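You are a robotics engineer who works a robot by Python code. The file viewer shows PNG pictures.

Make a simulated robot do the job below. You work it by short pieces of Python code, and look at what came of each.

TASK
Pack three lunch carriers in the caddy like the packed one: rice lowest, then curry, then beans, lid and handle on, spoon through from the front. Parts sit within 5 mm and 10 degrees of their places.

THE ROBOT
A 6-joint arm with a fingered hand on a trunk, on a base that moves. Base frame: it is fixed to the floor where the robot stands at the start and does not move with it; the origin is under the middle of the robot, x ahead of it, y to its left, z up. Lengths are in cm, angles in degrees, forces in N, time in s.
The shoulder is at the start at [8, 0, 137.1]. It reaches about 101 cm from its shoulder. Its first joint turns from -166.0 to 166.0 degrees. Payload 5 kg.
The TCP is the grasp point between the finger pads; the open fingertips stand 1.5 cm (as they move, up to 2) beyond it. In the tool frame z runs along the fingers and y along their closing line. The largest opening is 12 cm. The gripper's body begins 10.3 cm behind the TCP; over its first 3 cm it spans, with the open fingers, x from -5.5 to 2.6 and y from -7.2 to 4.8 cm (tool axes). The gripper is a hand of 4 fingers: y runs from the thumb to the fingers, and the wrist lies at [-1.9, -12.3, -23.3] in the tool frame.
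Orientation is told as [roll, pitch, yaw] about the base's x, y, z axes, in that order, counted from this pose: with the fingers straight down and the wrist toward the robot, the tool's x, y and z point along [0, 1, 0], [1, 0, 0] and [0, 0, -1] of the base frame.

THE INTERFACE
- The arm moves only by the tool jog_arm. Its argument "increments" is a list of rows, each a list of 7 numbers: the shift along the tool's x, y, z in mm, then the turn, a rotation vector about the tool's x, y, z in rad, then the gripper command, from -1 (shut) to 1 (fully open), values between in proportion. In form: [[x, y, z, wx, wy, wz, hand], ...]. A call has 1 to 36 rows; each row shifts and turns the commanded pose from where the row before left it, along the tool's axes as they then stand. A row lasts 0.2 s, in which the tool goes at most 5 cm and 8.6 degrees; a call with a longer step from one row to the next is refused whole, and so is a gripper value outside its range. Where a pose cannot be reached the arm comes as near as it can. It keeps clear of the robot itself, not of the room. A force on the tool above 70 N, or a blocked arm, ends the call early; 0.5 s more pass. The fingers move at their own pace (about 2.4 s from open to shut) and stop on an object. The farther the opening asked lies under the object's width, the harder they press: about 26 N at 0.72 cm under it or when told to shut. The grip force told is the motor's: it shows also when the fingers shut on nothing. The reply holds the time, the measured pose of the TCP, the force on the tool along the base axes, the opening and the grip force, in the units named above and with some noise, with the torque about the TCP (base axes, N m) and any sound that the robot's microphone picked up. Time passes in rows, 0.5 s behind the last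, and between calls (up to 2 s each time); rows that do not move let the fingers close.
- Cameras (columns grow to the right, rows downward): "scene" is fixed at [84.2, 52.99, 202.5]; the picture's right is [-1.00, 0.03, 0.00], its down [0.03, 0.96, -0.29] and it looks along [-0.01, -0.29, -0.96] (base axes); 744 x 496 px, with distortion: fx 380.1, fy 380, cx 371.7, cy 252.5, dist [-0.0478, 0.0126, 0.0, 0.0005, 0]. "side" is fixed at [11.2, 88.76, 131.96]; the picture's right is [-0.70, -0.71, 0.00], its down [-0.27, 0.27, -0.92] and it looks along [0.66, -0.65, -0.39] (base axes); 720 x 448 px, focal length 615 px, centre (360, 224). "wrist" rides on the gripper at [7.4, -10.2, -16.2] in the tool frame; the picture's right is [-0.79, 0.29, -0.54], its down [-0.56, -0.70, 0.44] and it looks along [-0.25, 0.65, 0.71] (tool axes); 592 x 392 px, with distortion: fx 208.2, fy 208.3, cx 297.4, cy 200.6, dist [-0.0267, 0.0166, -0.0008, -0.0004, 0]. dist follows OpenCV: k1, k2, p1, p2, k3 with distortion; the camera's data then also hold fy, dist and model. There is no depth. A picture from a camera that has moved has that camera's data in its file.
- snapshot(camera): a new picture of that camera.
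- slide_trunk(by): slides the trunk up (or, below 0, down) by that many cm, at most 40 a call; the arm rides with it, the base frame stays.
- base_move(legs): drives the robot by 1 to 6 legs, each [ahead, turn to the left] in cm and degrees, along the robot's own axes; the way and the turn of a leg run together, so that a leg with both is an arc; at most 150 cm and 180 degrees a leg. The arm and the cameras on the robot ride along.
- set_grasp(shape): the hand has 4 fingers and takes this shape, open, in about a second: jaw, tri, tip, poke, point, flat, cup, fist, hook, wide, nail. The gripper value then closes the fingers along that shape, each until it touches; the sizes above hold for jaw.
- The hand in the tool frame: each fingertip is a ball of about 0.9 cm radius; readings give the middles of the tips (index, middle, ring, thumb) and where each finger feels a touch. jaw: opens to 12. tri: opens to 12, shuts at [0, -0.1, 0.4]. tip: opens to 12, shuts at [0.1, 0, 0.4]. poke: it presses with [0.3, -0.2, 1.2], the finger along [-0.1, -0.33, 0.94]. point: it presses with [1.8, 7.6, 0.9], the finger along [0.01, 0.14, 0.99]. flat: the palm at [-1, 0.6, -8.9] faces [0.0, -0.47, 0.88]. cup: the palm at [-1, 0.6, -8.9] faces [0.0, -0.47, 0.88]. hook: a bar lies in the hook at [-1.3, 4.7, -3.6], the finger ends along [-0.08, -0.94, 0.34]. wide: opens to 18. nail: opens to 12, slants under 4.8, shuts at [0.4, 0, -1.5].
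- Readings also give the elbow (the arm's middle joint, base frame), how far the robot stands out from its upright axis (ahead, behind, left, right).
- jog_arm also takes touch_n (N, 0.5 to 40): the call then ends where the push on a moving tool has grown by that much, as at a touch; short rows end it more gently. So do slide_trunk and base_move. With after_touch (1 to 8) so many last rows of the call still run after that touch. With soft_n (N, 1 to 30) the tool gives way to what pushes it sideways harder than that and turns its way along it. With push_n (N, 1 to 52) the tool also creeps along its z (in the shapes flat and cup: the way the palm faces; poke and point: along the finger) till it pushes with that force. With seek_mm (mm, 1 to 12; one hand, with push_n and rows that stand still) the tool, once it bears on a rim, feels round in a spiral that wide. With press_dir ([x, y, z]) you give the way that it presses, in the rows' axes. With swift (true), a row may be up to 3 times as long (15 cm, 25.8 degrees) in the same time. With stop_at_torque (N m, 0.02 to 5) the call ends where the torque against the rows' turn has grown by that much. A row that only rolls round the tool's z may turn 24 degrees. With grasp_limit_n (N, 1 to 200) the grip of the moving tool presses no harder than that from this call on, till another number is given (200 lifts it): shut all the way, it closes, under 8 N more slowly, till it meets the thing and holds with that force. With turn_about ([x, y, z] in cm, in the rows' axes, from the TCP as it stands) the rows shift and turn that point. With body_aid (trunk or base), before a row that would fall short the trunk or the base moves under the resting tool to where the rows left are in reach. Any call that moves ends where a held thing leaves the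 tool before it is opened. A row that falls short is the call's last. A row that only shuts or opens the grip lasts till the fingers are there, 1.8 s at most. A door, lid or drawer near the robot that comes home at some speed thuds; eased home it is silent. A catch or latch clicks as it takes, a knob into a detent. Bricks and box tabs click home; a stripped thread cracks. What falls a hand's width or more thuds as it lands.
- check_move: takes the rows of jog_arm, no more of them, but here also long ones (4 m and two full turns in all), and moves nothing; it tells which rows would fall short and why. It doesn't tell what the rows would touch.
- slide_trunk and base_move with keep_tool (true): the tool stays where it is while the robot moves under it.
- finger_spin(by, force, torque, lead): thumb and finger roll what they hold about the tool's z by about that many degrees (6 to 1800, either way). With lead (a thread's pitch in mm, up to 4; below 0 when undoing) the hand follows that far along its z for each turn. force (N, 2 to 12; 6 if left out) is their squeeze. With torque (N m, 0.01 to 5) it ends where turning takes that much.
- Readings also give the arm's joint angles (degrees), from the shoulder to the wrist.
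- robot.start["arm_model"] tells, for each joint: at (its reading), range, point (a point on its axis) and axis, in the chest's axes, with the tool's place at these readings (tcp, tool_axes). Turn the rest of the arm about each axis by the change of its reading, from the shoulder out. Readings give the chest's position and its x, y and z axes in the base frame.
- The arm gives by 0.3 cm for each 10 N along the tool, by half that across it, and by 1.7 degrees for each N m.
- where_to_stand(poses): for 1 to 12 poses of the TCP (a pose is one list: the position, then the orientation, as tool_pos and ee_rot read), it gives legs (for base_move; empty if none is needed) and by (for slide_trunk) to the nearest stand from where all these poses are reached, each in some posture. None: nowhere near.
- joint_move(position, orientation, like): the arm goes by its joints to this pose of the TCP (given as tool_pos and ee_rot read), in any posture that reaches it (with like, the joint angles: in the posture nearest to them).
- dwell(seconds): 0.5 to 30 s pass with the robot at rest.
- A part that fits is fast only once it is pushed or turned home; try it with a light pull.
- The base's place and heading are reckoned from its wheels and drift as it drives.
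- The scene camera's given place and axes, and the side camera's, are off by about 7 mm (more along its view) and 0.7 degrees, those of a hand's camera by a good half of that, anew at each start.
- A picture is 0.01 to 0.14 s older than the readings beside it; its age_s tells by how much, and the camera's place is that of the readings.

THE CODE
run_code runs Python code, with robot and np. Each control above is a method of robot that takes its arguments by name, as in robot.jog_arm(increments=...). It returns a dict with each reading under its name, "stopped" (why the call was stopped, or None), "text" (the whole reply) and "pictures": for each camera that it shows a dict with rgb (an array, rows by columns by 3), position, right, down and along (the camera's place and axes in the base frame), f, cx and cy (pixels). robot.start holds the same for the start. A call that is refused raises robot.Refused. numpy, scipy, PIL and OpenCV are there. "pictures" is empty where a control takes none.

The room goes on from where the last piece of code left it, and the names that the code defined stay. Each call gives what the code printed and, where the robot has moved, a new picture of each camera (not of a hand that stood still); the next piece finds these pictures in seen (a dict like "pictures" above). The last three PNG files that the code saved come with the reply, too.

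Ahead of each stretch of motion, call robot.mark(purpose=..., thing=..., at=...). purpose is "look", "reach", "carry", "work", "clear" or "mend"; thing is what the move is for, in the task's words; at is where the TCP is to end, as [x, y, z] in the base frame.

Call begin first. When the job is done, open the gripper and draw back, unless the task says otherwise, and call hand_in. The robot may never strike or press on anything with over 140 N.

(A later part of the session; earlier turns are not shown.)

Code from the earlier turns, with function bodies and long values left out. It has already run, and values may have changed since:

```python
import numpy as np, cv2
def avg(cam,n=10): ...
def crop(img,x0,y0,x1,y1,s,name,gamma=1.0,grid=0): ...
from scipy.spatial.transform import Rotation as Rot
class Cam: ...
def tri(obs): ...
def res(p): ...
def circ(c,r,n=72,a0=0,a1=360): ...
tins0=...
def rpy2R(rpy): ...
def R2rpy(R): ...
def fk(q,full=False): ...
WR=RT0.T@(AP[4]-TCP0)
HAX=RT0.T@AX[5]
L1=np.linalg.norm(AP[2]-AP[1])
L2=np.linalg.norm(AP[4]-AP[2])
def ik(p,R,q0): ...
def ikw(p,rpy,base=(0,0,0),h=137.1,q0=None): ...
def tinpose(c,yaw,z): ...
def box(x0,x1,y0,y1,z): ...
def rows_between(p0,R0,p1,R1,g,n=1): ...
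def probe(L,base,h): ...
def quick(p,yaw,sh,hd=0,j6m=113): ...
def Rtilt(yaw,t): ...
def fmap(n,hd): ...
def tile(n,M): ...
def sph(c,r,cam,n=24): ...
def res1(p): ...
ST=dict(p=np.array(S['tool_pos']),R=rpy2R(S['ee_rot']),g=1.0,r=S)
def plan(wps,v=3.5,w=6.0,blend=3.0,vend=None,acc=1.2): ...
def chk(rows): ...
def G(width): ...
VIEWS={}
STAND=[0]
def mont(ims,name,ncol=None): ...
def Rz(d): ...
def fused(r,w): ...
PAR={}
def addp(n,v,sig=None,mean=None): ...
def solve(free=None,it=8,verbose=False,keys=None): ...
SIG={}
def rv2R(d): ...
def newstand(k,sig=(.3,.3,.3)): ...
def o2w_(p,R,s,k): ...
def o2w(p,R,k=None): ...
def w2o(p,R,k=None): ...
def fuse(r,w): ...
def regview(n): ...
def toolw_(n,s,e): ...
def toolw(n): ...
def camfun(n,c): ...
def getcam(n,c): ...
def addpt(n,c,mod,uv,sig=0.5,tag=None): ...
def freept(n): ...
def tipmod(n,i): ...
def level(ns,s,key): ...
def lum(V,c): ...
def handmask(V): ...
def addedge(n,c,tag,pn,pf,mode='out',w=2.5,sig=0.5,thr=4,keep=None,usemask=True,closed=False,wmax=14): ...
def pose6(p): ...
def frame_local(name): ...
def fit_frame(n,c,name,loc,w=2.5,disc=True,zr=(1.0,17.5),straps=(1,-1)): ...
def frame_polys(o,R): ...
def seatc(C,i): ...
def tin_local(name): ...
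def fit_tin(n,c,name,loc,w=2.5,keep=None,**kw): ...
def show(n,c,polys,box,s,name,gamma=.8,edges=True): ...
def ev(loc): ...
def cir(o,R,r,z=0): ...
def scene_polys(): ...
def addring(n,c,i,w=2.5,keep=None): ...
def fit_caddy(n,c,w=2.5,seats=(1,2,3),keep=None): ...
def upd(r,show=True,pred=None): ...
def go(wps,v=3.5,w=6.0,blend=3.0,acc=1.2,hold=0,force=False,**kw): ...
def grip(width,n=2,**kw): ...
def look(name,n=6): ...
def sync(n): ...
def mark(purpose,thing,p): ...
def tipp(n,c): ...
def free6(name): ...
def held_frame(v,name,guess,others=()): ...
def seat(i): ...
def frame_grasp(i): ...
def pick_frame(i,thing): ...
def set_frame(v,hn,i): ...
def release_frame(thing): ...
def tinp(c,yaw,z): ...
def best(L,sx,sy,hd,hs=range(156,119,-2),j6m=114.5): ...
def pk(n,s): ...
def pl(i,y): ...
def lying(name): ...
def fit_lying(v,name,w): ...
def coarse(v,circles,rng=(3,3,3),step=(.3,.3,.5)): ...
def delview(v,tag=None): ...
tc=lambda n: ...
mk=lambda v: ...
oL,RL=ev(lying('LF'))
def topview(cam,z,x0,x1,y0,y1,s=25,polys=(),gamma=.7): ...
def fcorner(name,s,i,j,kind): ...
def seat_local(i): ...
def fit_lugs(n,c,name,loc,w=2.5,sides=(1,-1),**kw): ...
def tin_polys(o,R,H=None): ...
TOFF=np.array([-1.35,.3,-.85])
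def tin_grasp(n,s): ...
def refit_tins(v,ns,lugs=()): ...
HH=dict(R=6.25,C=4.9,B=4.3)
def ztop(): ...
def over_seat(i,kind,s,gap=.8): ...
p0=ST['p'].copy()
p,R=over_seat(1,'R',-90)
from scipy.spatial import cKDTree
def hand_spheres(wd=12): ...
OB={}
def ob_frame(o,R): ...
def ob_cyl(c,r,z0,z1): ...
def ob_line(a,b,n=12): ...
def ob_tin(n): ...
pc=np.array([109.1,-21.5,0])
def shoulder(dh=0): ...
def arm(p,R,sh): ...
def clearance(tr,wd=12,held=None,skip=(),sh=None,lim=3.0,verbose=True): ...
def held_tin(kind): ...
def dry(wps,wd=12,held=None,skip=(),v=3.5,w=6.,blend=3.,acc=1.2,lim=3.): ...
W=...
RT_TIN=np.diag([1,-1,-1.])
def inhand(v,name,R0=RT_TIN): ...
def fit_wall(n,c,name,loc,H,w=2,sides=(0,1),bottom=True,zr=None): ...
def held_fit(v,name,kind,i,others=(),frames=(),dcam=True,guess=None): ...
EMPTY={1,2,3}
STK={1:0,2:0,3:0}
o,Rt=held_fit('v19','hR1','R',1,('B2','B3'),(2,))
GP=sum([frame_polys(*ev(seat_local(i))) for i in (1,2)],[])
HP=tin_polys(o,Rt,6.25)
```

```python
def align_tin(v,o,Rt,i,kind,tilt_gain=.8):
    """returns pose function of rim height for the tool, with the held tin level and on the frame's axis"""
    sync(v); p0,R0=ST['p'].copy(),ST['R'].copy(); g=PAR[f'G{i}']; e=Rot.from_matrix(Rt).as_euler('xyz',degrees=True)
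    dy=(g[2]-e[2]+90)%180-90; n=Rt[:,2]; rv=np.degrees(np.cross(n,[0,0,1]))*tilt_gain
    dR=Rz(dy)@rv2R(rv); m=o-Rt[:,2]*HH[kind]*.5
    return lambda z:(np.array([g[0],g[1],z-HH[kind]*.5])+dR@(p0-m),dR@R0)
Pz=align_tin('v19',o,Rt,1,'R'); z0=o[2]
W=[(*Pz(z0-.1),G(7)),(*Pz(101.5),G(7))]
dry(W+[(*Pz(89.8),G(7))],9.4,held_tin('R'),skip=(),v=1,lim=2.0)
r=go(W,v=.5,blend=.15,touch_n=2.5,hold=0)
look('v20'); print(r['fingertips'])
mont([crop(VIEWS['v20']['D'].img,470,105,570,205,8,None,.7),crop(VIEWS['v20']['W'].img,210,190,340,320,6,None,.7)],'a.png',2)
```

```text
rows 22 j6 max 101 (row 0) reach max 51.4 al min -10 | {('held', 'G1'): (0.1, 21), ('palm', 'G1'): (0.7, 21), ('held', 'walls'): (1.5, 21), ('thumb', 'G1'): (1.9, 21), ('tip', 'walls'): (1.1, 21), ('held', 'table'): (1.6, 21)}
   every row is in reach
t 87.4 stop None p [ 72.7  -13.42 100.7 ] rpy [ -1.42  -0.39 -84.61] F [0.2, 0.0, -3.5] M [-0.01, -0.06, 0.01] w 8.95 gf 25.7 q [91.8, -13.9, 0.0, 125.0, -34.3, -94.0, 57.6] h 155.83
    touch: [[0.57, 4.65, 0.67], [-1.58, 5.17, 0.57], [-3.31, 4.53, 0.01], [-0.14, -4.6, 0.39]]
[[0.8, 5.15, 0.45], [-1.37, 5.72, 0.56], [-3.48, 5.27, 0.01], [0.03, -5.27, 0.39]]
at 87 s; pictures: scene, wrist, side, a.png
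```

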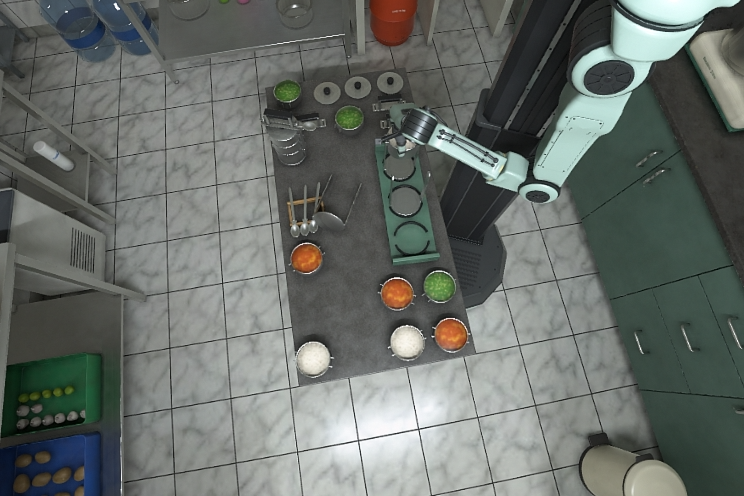

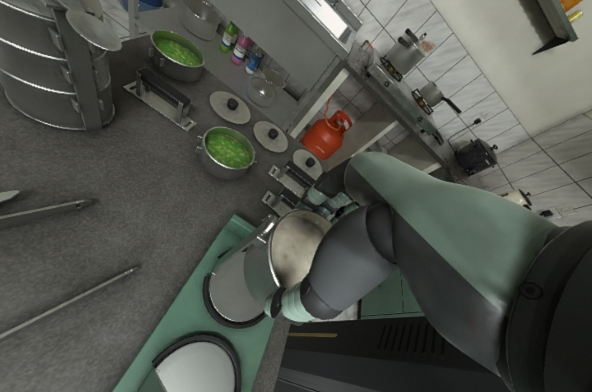

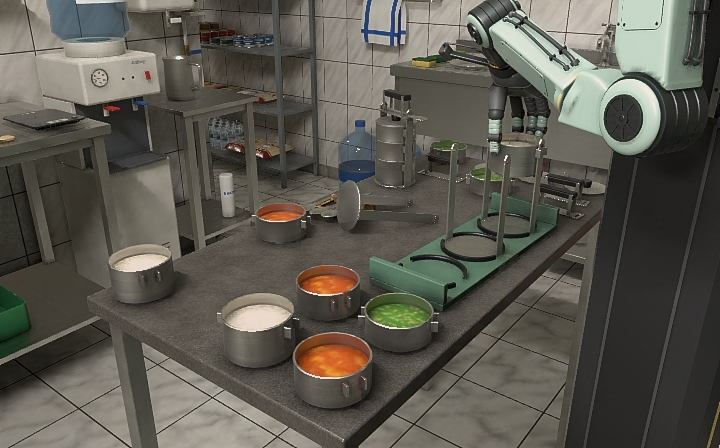

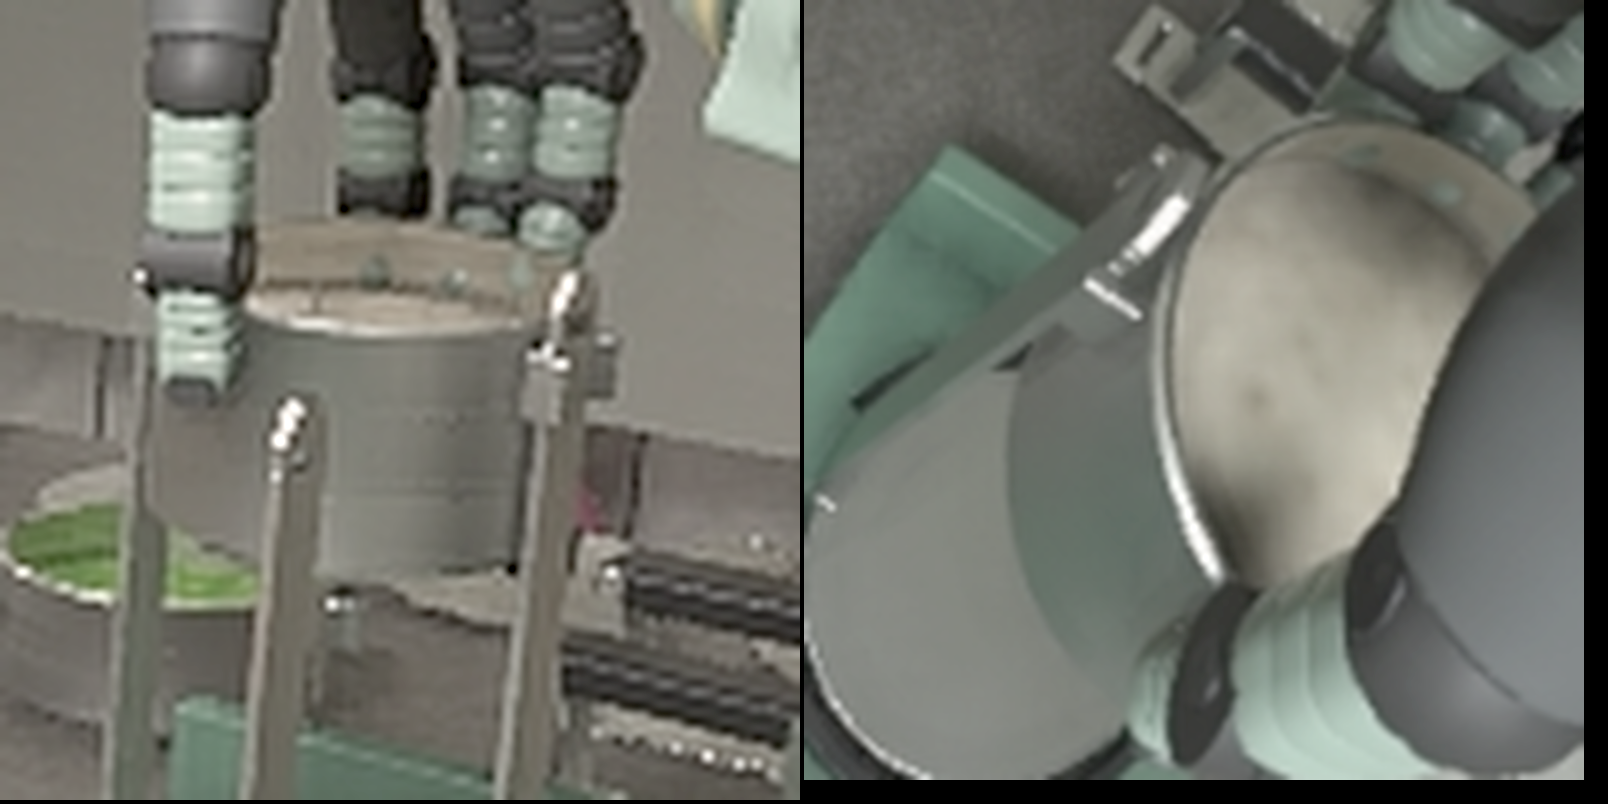

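```python
r=go([(*Pz(89.3),G(7))],v=.5,touch_n=3.5,acc=.6)
print('rim z',ST['p'][2]-Pz(0)[0][2])
look('v21'); print(r['fingertips'])
mont([crop(VIEWS['v21']['D'].img,460,125,570,245,7,None,.7),crop(VIEWS['v21']['W'].img,200,150,370,330,5,None,.7)],'a.png',2)
```

```text
t 93.2 stop stopped in row 26: the force on the tool changed by as much as was asked; the commanded pose now lies on the row's line, as far along as the tool got p [ 72.59 -13.44  89.23] rpy [ -1.44  -0.37 -84.83] F [-0.3, -0.1, -2.7] M [0.05, -0.01, -0.01] w 8.87 gf 26.3 q [91.9, -15.1, 0.0, 106.5, -35.0, -77.7, 68.6] h 155.83
    touch: [[0.71, 4.45, 0.43], [-1.69, 5.07, 0.5], [-3.38, 4.63, 0.11], [-0.16, -4.75, 0.44]] | stopped in row 26: the force on the tool changed by as much as was asked; the commanded pose now lies on the row's line, as far along as the tool got
rim z 90.02375971525002
[[0.8, 5.15, 0.45], [-1.37, 5.72, 0.56], [-3.59, 5.23, 0.07], [0.03, -5.27, 0.39]]
at 93 s; pictures: scene, wrist, side, a.png
```

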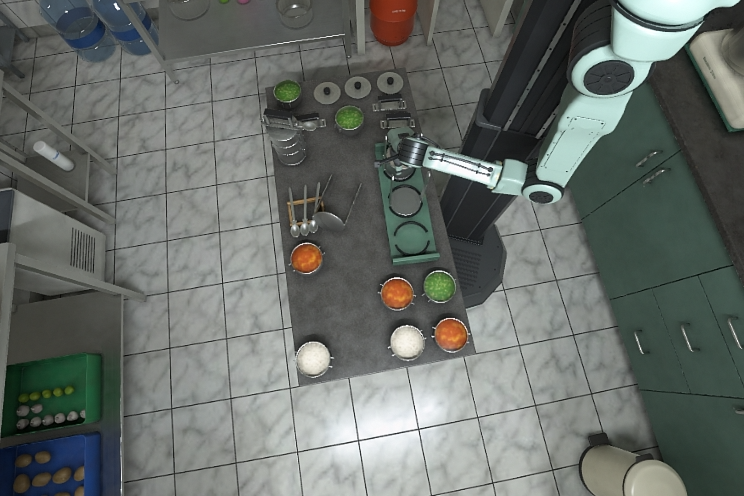

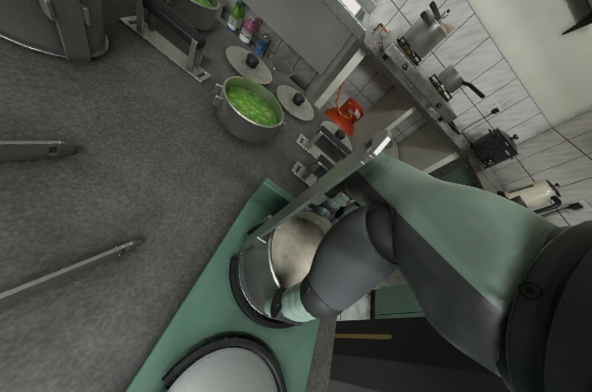

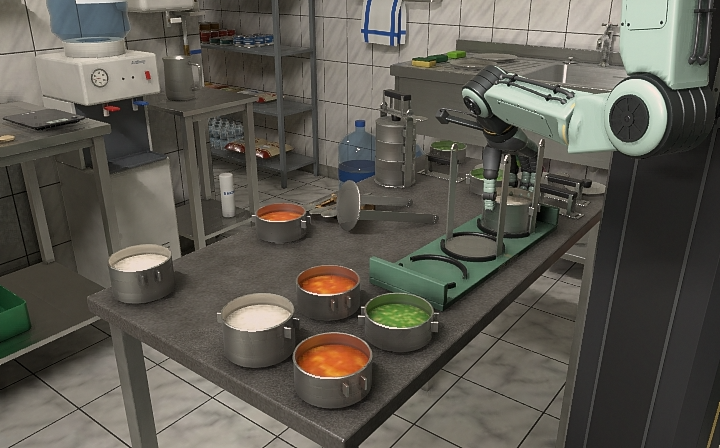

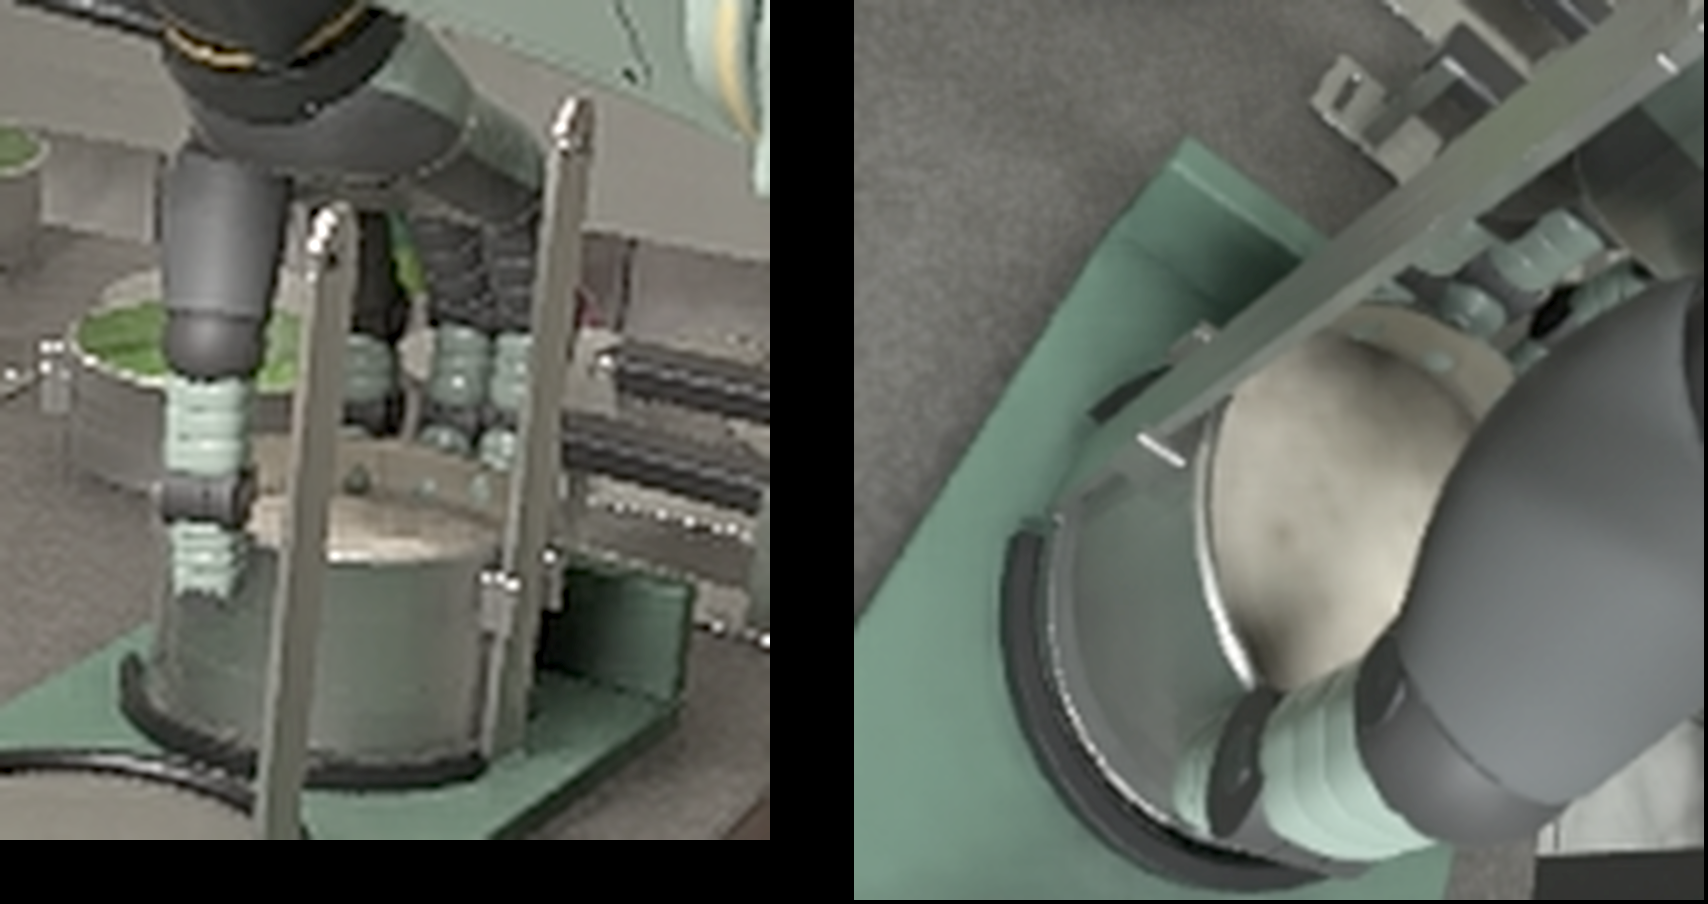

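```python
def release(thing,width=12,up=16):
    mark('clear',thing,ST['p']+[0,0,up])
    r=grip(width,2); free='touch:' not in r['text']; print('   free',free); return free
ok=release('rice tin')
OB['S1']=ob_cyl(PAR['G1'][:2],5.07,84,89.9); STK[1]=6.8; EMPTY.discard(1)
p,R=tin_grasp('C1',-90); p0=ST['p'].copy()
W=[(p0+[0,0,14],None,1),(p0+[0,0,18.5],None,1),([90,2,106],-70,1),(p+[-1,-1,9],R,1),(p+[0,0,4.5],R,1)]
dry(W+[(p,R,1)],12,lim=2)
```

```text
t 98.5 stop None p [ 72.59 -13.45  89.24] rpy [ -1.43  -0.44 -84.84] F [0.5, -0.7, 0.7] M [0.02, -0.02, 0.02] w 11.47 gf 0.0 q [91.8, -15.1, 0.0, 106.5, -35.2, -77.7, 68.8] h 155.83
    mean force: [0.02, -0.06, -0.16]
   tips [[0.78, 6.81, 0.35], [-1.4, 6.81, 0.49], [-3.67, 6.87, 0.14], [0.01, -6.99, 0.21]]
   free True
rows 25 j6 max 103 (row 10) reach max 73.1 al min -10 | {('thumb', 'G1'): (2.0, 0), ('palm', 'G1'): (0.9, 0), ('tip', 'walls'): (1.7, 0), ('tip', 'S1'): (1.1, 0), ('fing', 'S1'): (1.3, 0), ('thumb', 'S1'): (1.3, 0), ('tip', 'C1'): (0.6, 24), ('fing', 'C1'): (0.7, 24), ('thumb', 'C1'): (0.9, 24), ('tip', 'spoons'): (1.7, 24)}
   every row is in reach
at 99 s; pictures: scene, wrist, side
```

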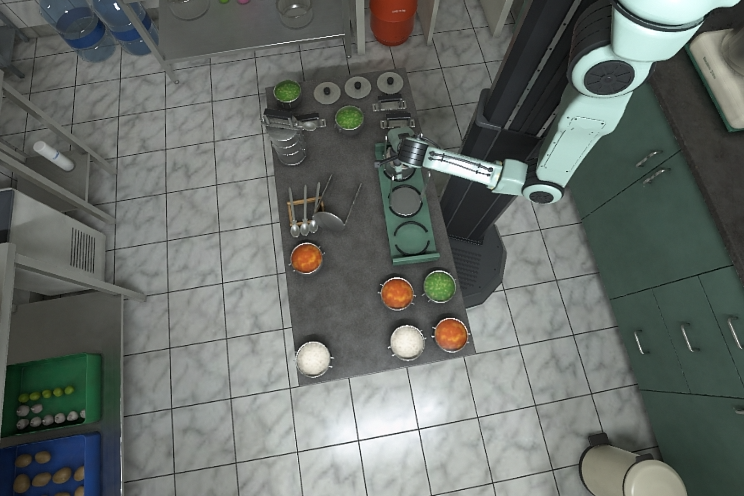

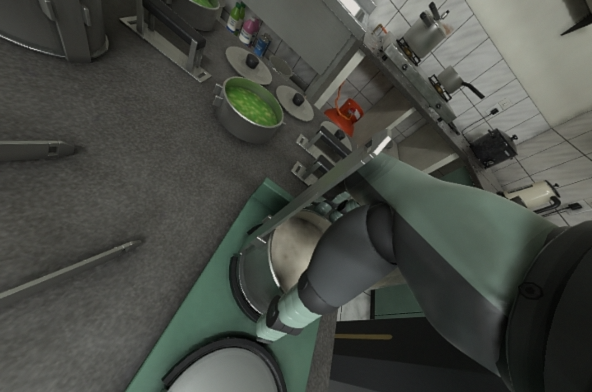

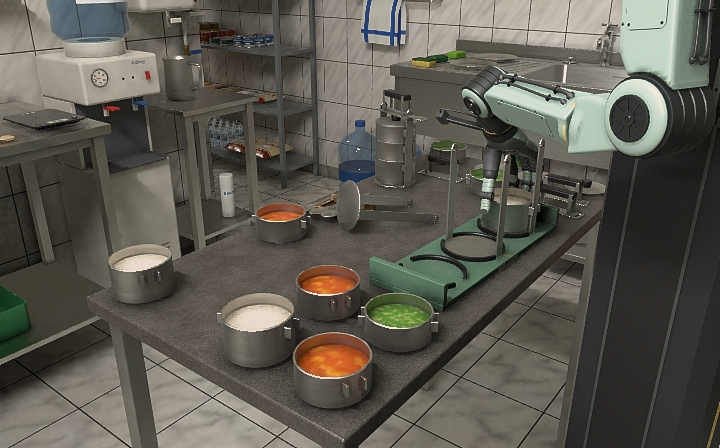

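```python
mark('reach','curry tin',p)
go(W,v=3.5,blend=2.5)
def pre_look(v,n,s,others):
    look(v); refit_tins(v,(n,)+tuple(others),(n,)); sync(v)
    print(n,PAR[n],'n',PAR['n_'+v],'st',PAR[f'st{STAND[0]}'],'at',ST['p'],'goal',tin_grasp(n,s)[0])
    TP=sum([tin_polys(*ev(tin_local(k))) for k in (n,)+tuple(others)],[]); show(v,'W',TP+tipp(v,'W'),(180,150,400,360),5,'a.png')
pre_look('v22','C1',-90,('C2',))
_=crop(VIEWS['v22']['D'].img,460,125,570,245,8,'b.png',.7)
```

```text
t 103.8 stop None p [103.77  20.63  90.48] rpy [ -0.07   0.1  -60.48] F [0.5, 0.6, -0.3] M [0.02, 0.0, -0.02] w 11.47 gf 0.1 q [49.0, 29.0, 0.0, 53.7, -37.1, -80.8, 89.6] h 155.83
C1 [102.8   19.63  29.75] n [ 0.08  0.05 -0.02  0.   -0.01 -0.02] st [0.06 0.21 1.62] at [103.79  20.76  90.49] goal [103.82  20.56  85.95]
at 104 s; pictures: scene, wrist, side, a.png, b.png
```

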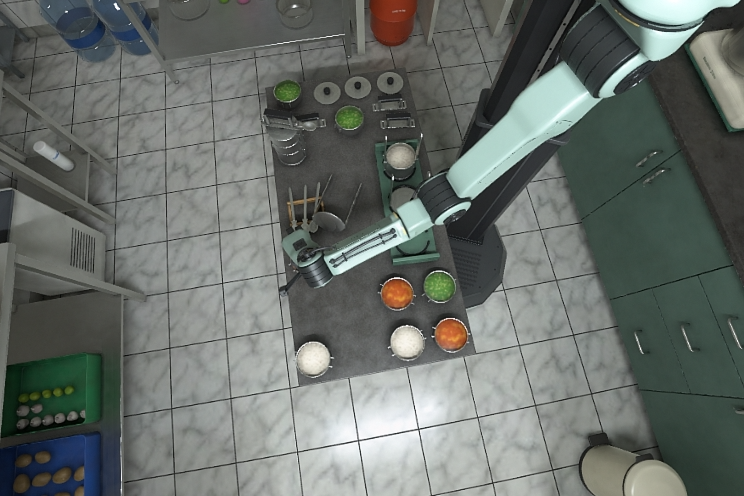

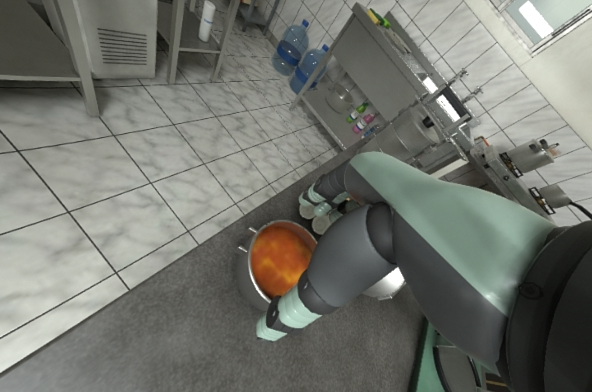

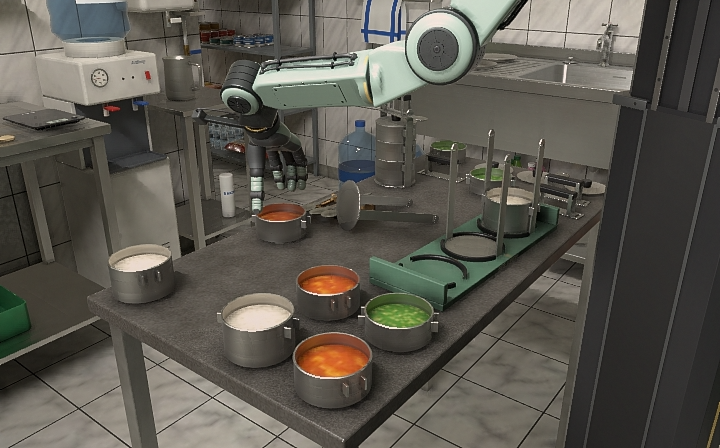

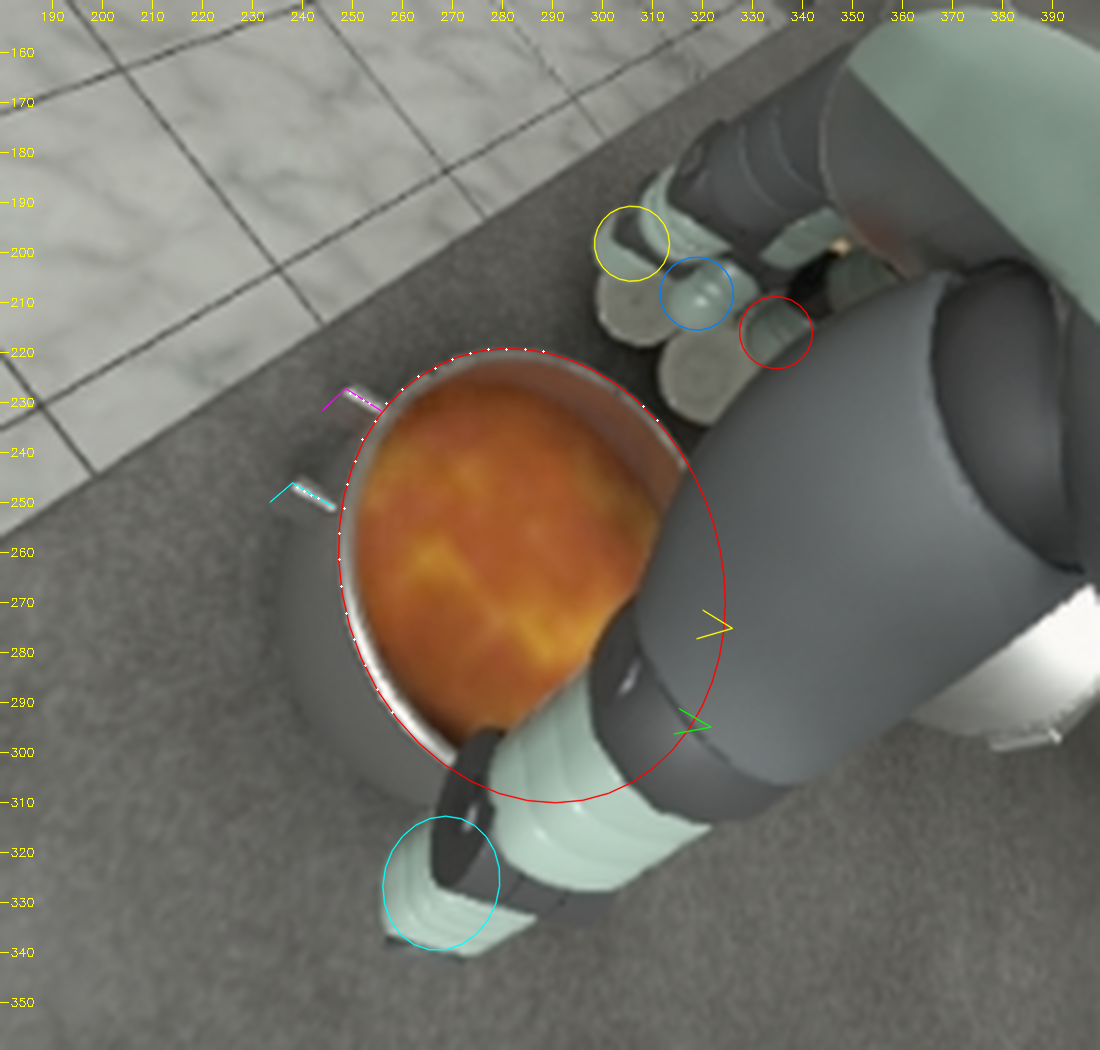

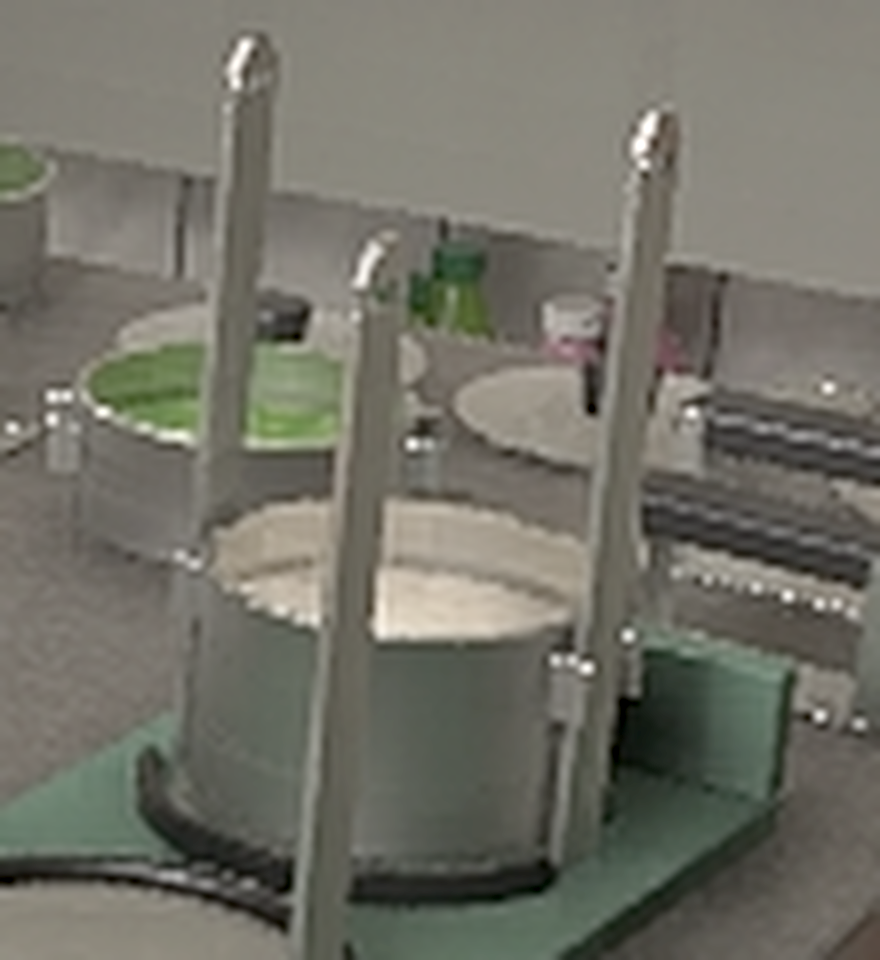

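```python
def pick_tin(n,s):
    p,R=tin_grasp(n,s)
    r=go([(p+[0,0,3],R,1),(p,R,1)],v=1.0,blend=.5,touch_n=3)
    assert r['stopped'] is None
    r=grip(7,3,grasp_limit_n=26); assert r['gripper_force']>15 and 'touch: [[' in r['text']; OB.pop(n)
HOFF=np.array([-1.65,.05,-.78])
def over_seat(i,kind,s,gap=.8):
    g=PAR[f'G{i}']; R=rpy2R([0,0,g[2]+s]); return np.array([g[0],g[1],ztop()+gap+HH[kind]])-R@HOFF,R
pick_tin('C1',-90)
p0=ST['p'].copy(); p,R=over_seat(1,'C',-90)
mark('carry','curry tin',[p[0],p[1],93.5])
W=[(p0+[0,0,5],None,None),([99,13,99],-63,None),([88,-3,108],-72,None),([81,-10,110],-80,None),(p+[0,0,1.5],R,None),(p,R,None)]
dry(W,9.4,held_tin('C'),v=3.0,acc=.5)
go(W,v=3.0,acc=.5,hold=2)
look('v23')
o,Rt=held_fit('v23','hC1','C',1,('B2','B3'),(2,),guess=np.r_[HOFF,0,1,0])
def show_held(v,o,Rt,kind,i,dbox):
    GP=sum([frame_polys(*ev(seat_local(j))) for j in (1,2,3) if f'G{j}' in PAR],[]); HP=tin_polys(o,Rt,HH[kind])
    show(v,'W',HP+GP,(180,185,360,345),6,'a.png',gamma=.7); show(v,'D',HP+GP,dbox,10,'b.png',gamma=.7)
show_held('v23',o,Rt,'C',1,(470,80,570,170))
```

```text
t 106.0 stop None p [103.83  20.51  85.95] rpy [  0.09  -0.01 -60.31] F [-0.4, -0.4, 0.5] M [0.03, 0.01, -0.02] w 11.47 gf 0.1 q [49.2, 32.3, 0.0, 39.6, -39.0, -71.9, 96.5] h 155.83
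t 107.5 stop None p [103.85  20.5   85.96] rpy [  0.22  -0.03 -60.35] F [-0.3, 1.0, 1.4] M [0.08, -0.03, -0.03] w 8.87 gf 25.5 q [49.2, 32.3, 0.0, 39.7, -39.0, -71.8, 96.6] h 155.83
    mean force: [-0.11, 0.32, 0.33] | touch: [[0.55, 4.83, 0.7], [-1.51, 5.14, 0.48], [-3.37, 4.59, 0.0], [0.0, -4.62, 0.47]]
   tips [[0.77, 5.31, 0.5], [-1.42, 5.89, 0.48], [-3.54, 5.29, 0.04], [0.08, -5.17, 0.31]]
rows 27 j6 max 104 (row 18) reach max 72.8 al min -5 | {('tip', 'spoons'): (2.7, 0), ('tip', 'table'): (3.0, 0), ('held', 'table'): (0.3, 0), ('held', 'G1'): (0.9, 26)}
   every row is in reach
t 113.4 stop None p [ 72.77 -13.41 107.64] rpy [ -0.11   0.03 -85.36] F [0.2, -0.5, -2.7] M [0.03, -0.04, -0.02] w 8.64 gf 26.2 q [92.4, -10.0, 0.0, 134.3, -34.4, -104.3, 50.8] h 155.83
    mean force: [-0.01, -0.08, -3.08] | touch: [[0.55, 4.79, 0.67], [-1.44, 5.38, 0.57], [-3.38, 4.7, 0.01], [-0.1, -4.61, 0.37]]
in hand [-1.46  0.21 -0.79 -0.39 -0.33 -0.59] [0.02 0.04 0.05 0.37 0.32 0.42] n [ 0.08 -0.05 -0.07 -0.04 -0.1   0.06] st2 [0.07 0.2  1.62]
rim [ 71.41 -13.83 108.42] tilt/yaw [-0.37  0.47  5.4 ] bottom [ 71.37 -13.86 103.52] frame [ 71.13 -13.56   4.5 ]
at 113 s; pictures: scene, wrist, side, a.png, b.png
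```

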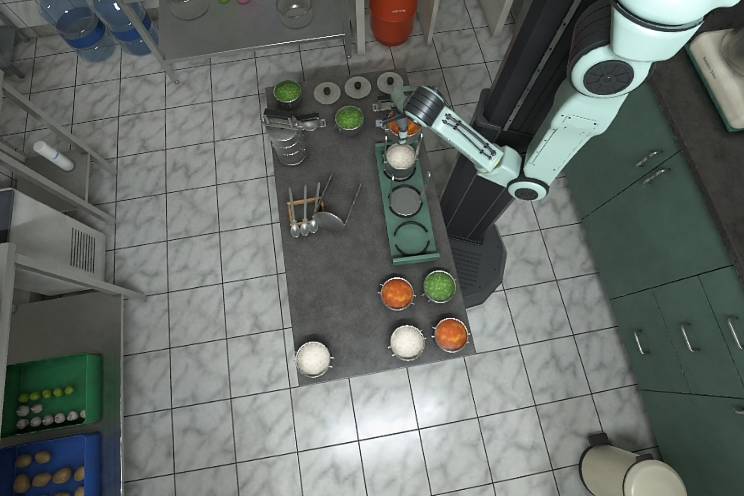

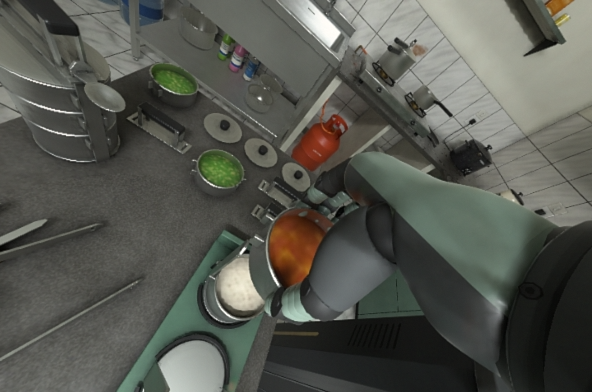

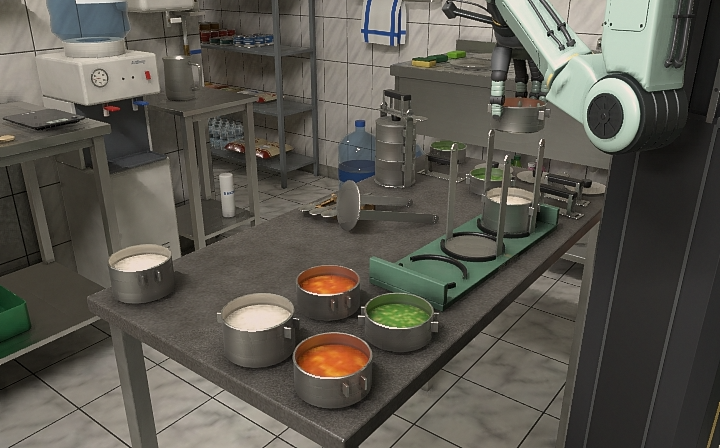

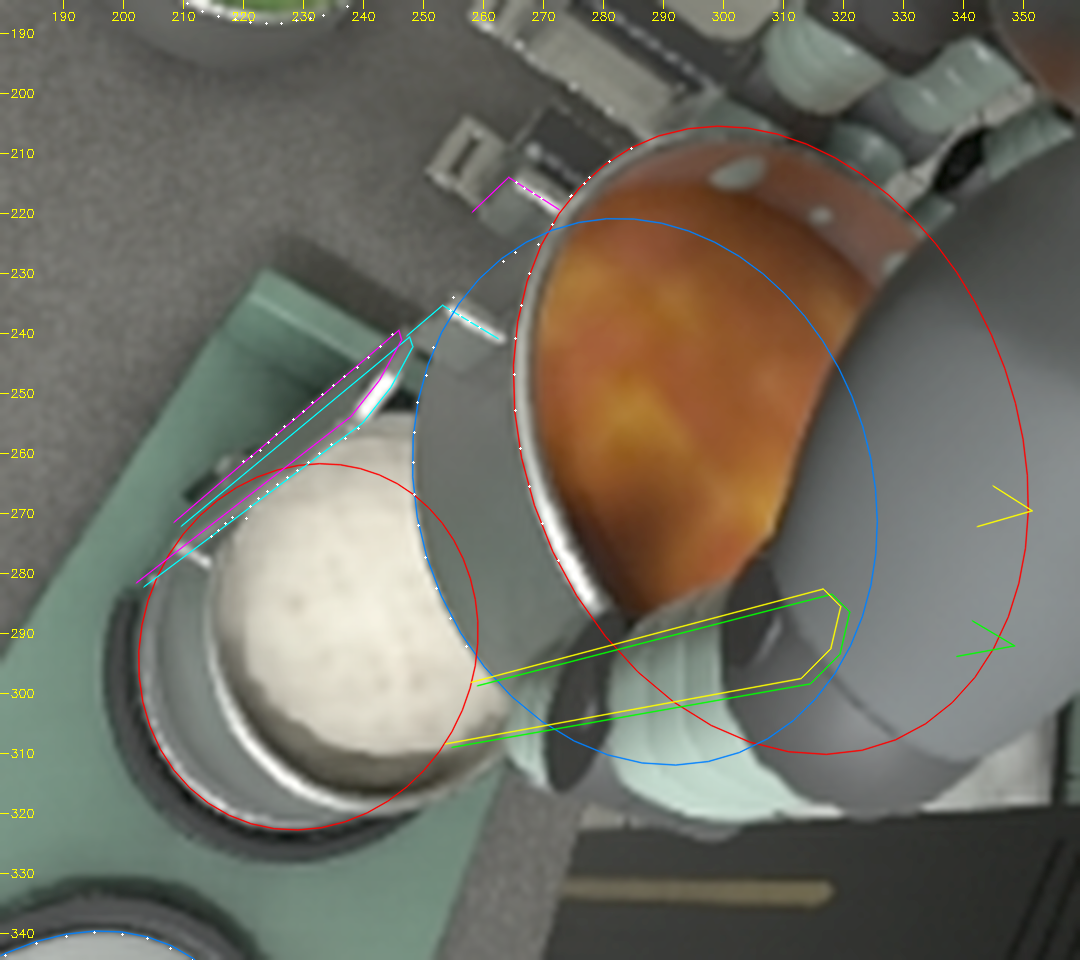

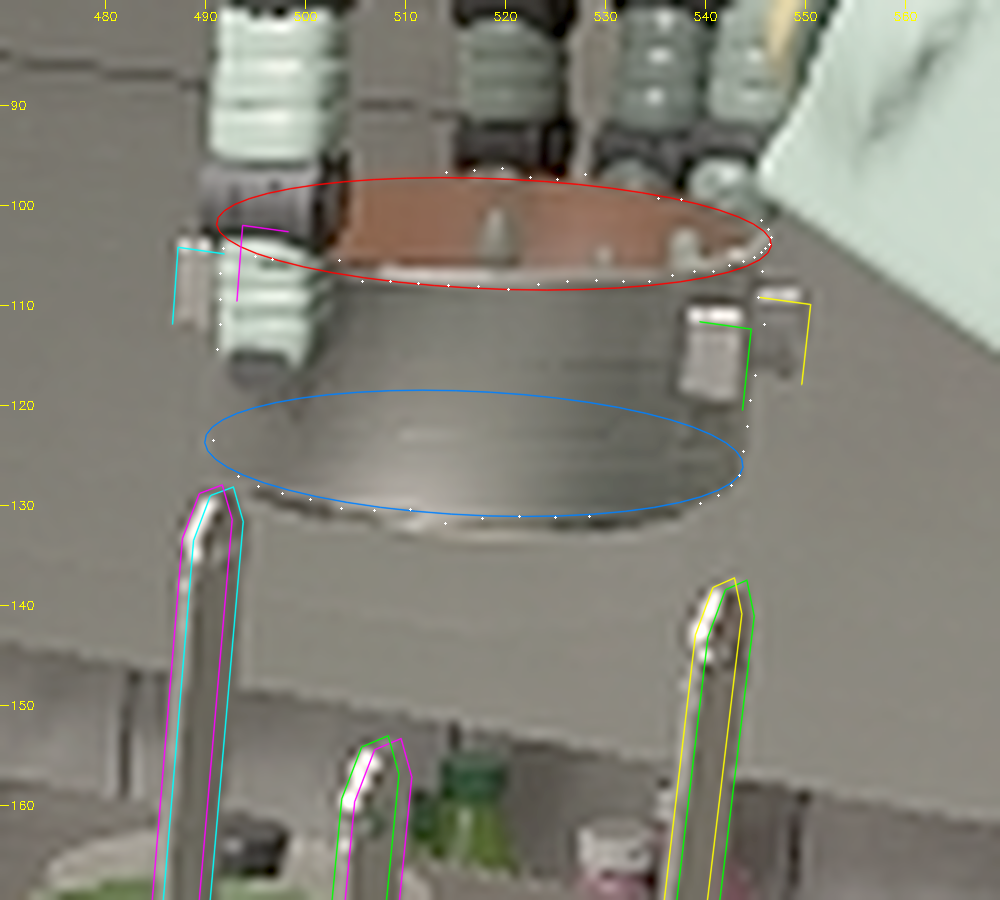

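```python
def fit_stack(v,name,i,z,cams='W',keep=None):
    addp(name,[*PAR[f'G{i}'][:2],z],[.3,.3,.25]); loc=([name],lambda a:(a,np.eye(3)))
    for w in (2.5,1.3):
        for c in cams: fit_tin(v,c,name,loc,w,keep=keep if c=='W' else None)
        solve([name],it=3)
    print(name,PAR[name],SIG[name],'frame',PAR[f'G{i}'])
def notheld(X,cam): return cam.proj(X)[:,0]<244
fit_stack('v23','sR1',1,89.9,'WSD',notheld)
Pz=align_tin('v23',o,Rt,1,'C',.6); z0=o[2]
def lower(Pz,z0,zend,g=G(7),tn=3.0):
    r=go([(*Pz(z0-.1),g),(*Pz(zend),g)],v=.55,blend=.15,touch_n=tn); z=ST['p'][2]-Pz(0)[0][2]; print('rim z',z); return z
lower(Pz,z0,93.8)
look('v24')
mont([crop(VIEWS['v24']['D'].img,460,125,570,245,7,None,.7),crop(VIEWS['v24']['W'].img,200,150,370,330,5,None,.7)],'a.png',2)
```

```text
sR1 [ 71.08 -13.69  89.93] [0.03 0.02 0.03] frame [ 71.13 -13.56   4.5 ]
t 120.0 stop stopped in row 28: the force on the tool changed by as much as was asked; the commanded pose now lies on the row's line, as far along as the tool got p [ 72.6  -13.05  93.93] rpy [ -0.15   0.17 -86.28] F [-0.7, -0.7, -3.2] M [0.0, -0.05, 0.02] w 8.63 gf 26.2 q [91.6, -15.8, 0.0, 115.1, -33.8, -84.5, 66.2] h 155.83
    touch: [[0.58, 4.76, 0.62], [-1.46, 5.26, 0.48], [-3.39, 4.7, -0.02], [-0.11, -4.44, 0.47]] | stopped in row 28: the force on the tool changed by as much as was asked; the commanded pose now lies on the row's line, as far along as the tool got
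rim z 94.71598156476244
at 120 s; pictures: scene, wrist, side, a.png
```

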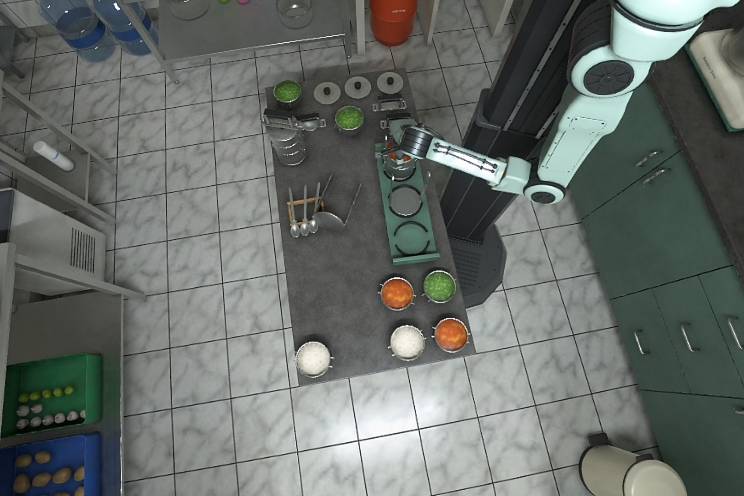

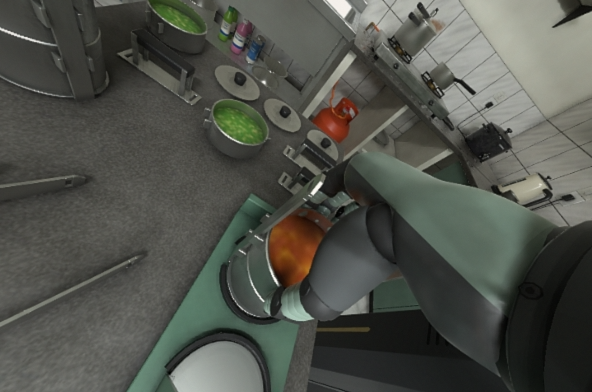

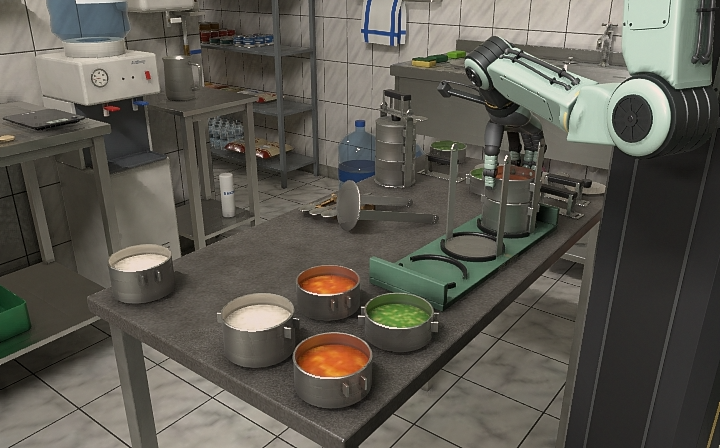

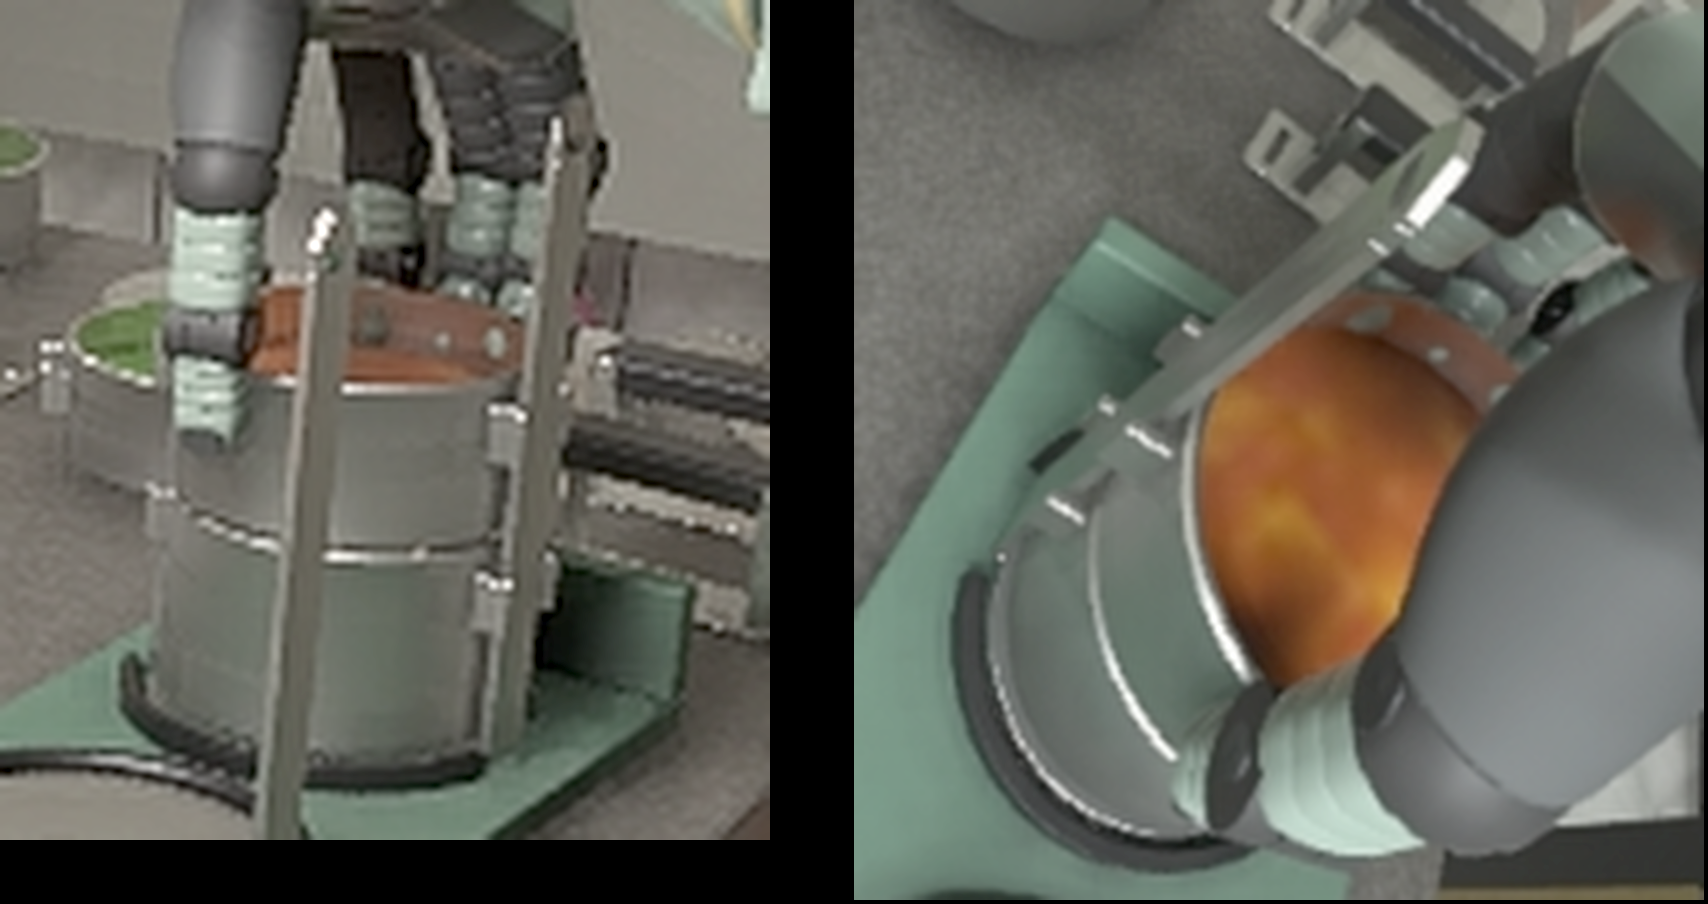

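```python
cm=getcam('v19','W')
mont([crop(VIEWS['v19']['W'].img,0,0,150,180,6,None,.7,10),crop(VIEWS['v23']['W'].img,0,0,150,180,6,None,.7,10)],'a.png',2)
addp('PK',[109.2,-21.6,-12],[1,1,5]); addp('PZ',[82.15,88.4,92.85,96.8],[.5,.5,.5,.5])
def fit_packed(v,c,w):
    cam=getcam(v,c); a0=np.arctan2(*(cam.C-np.r_[PAR['PK'][:2],0])[[1,0]]); aa=a0+np.radians(np.linspace(-70,70,29)); keep=np.abs(np.sin(aa-np.radians(PAR['PK'][2])))>.35
    for j in range(4):
        r=5.1 if j==0 else 4.98
        addedge(v,c,f'pk{j}',['PK','PZ'],lambda k,z,j=j,r=r:np.stack([k[0]+r*np.cos(aa),k[1]+r*np.sin(aa),0*aa+z[j]],1),'bright',w,thr=4,keep=keep)
for w in (4,2.5,1.5):
    for v,c in [('v19','W'),('v23','W'),('v20','W'),('v0','D'),('v0','S'),('v16','W')]: fit_packed(v,c,w)
    solve(['PK','PZ'],it=4)
print(PAR['PK'],PAR['PZ'],np.diff(PAR['PZ']),SIG['PZ'])
PP=[circ([*PAR['PK'][:2],z],5,49,0,367.5) for z in PAR['PZ']]
mont([show('v19','W',PP,(0,0,150,180),5,None),show('v0','D',PP,(360,80,440,200),7,None)],'b.png',2)
```

```text
[108.92 -21.38 -12.  ] [82.23 88.61 93.19 97.18] [6.39 4.57 4.  ] [0.03 0.03 0.02 0.02]
at 120 s; pictures: a.png, b.png
```

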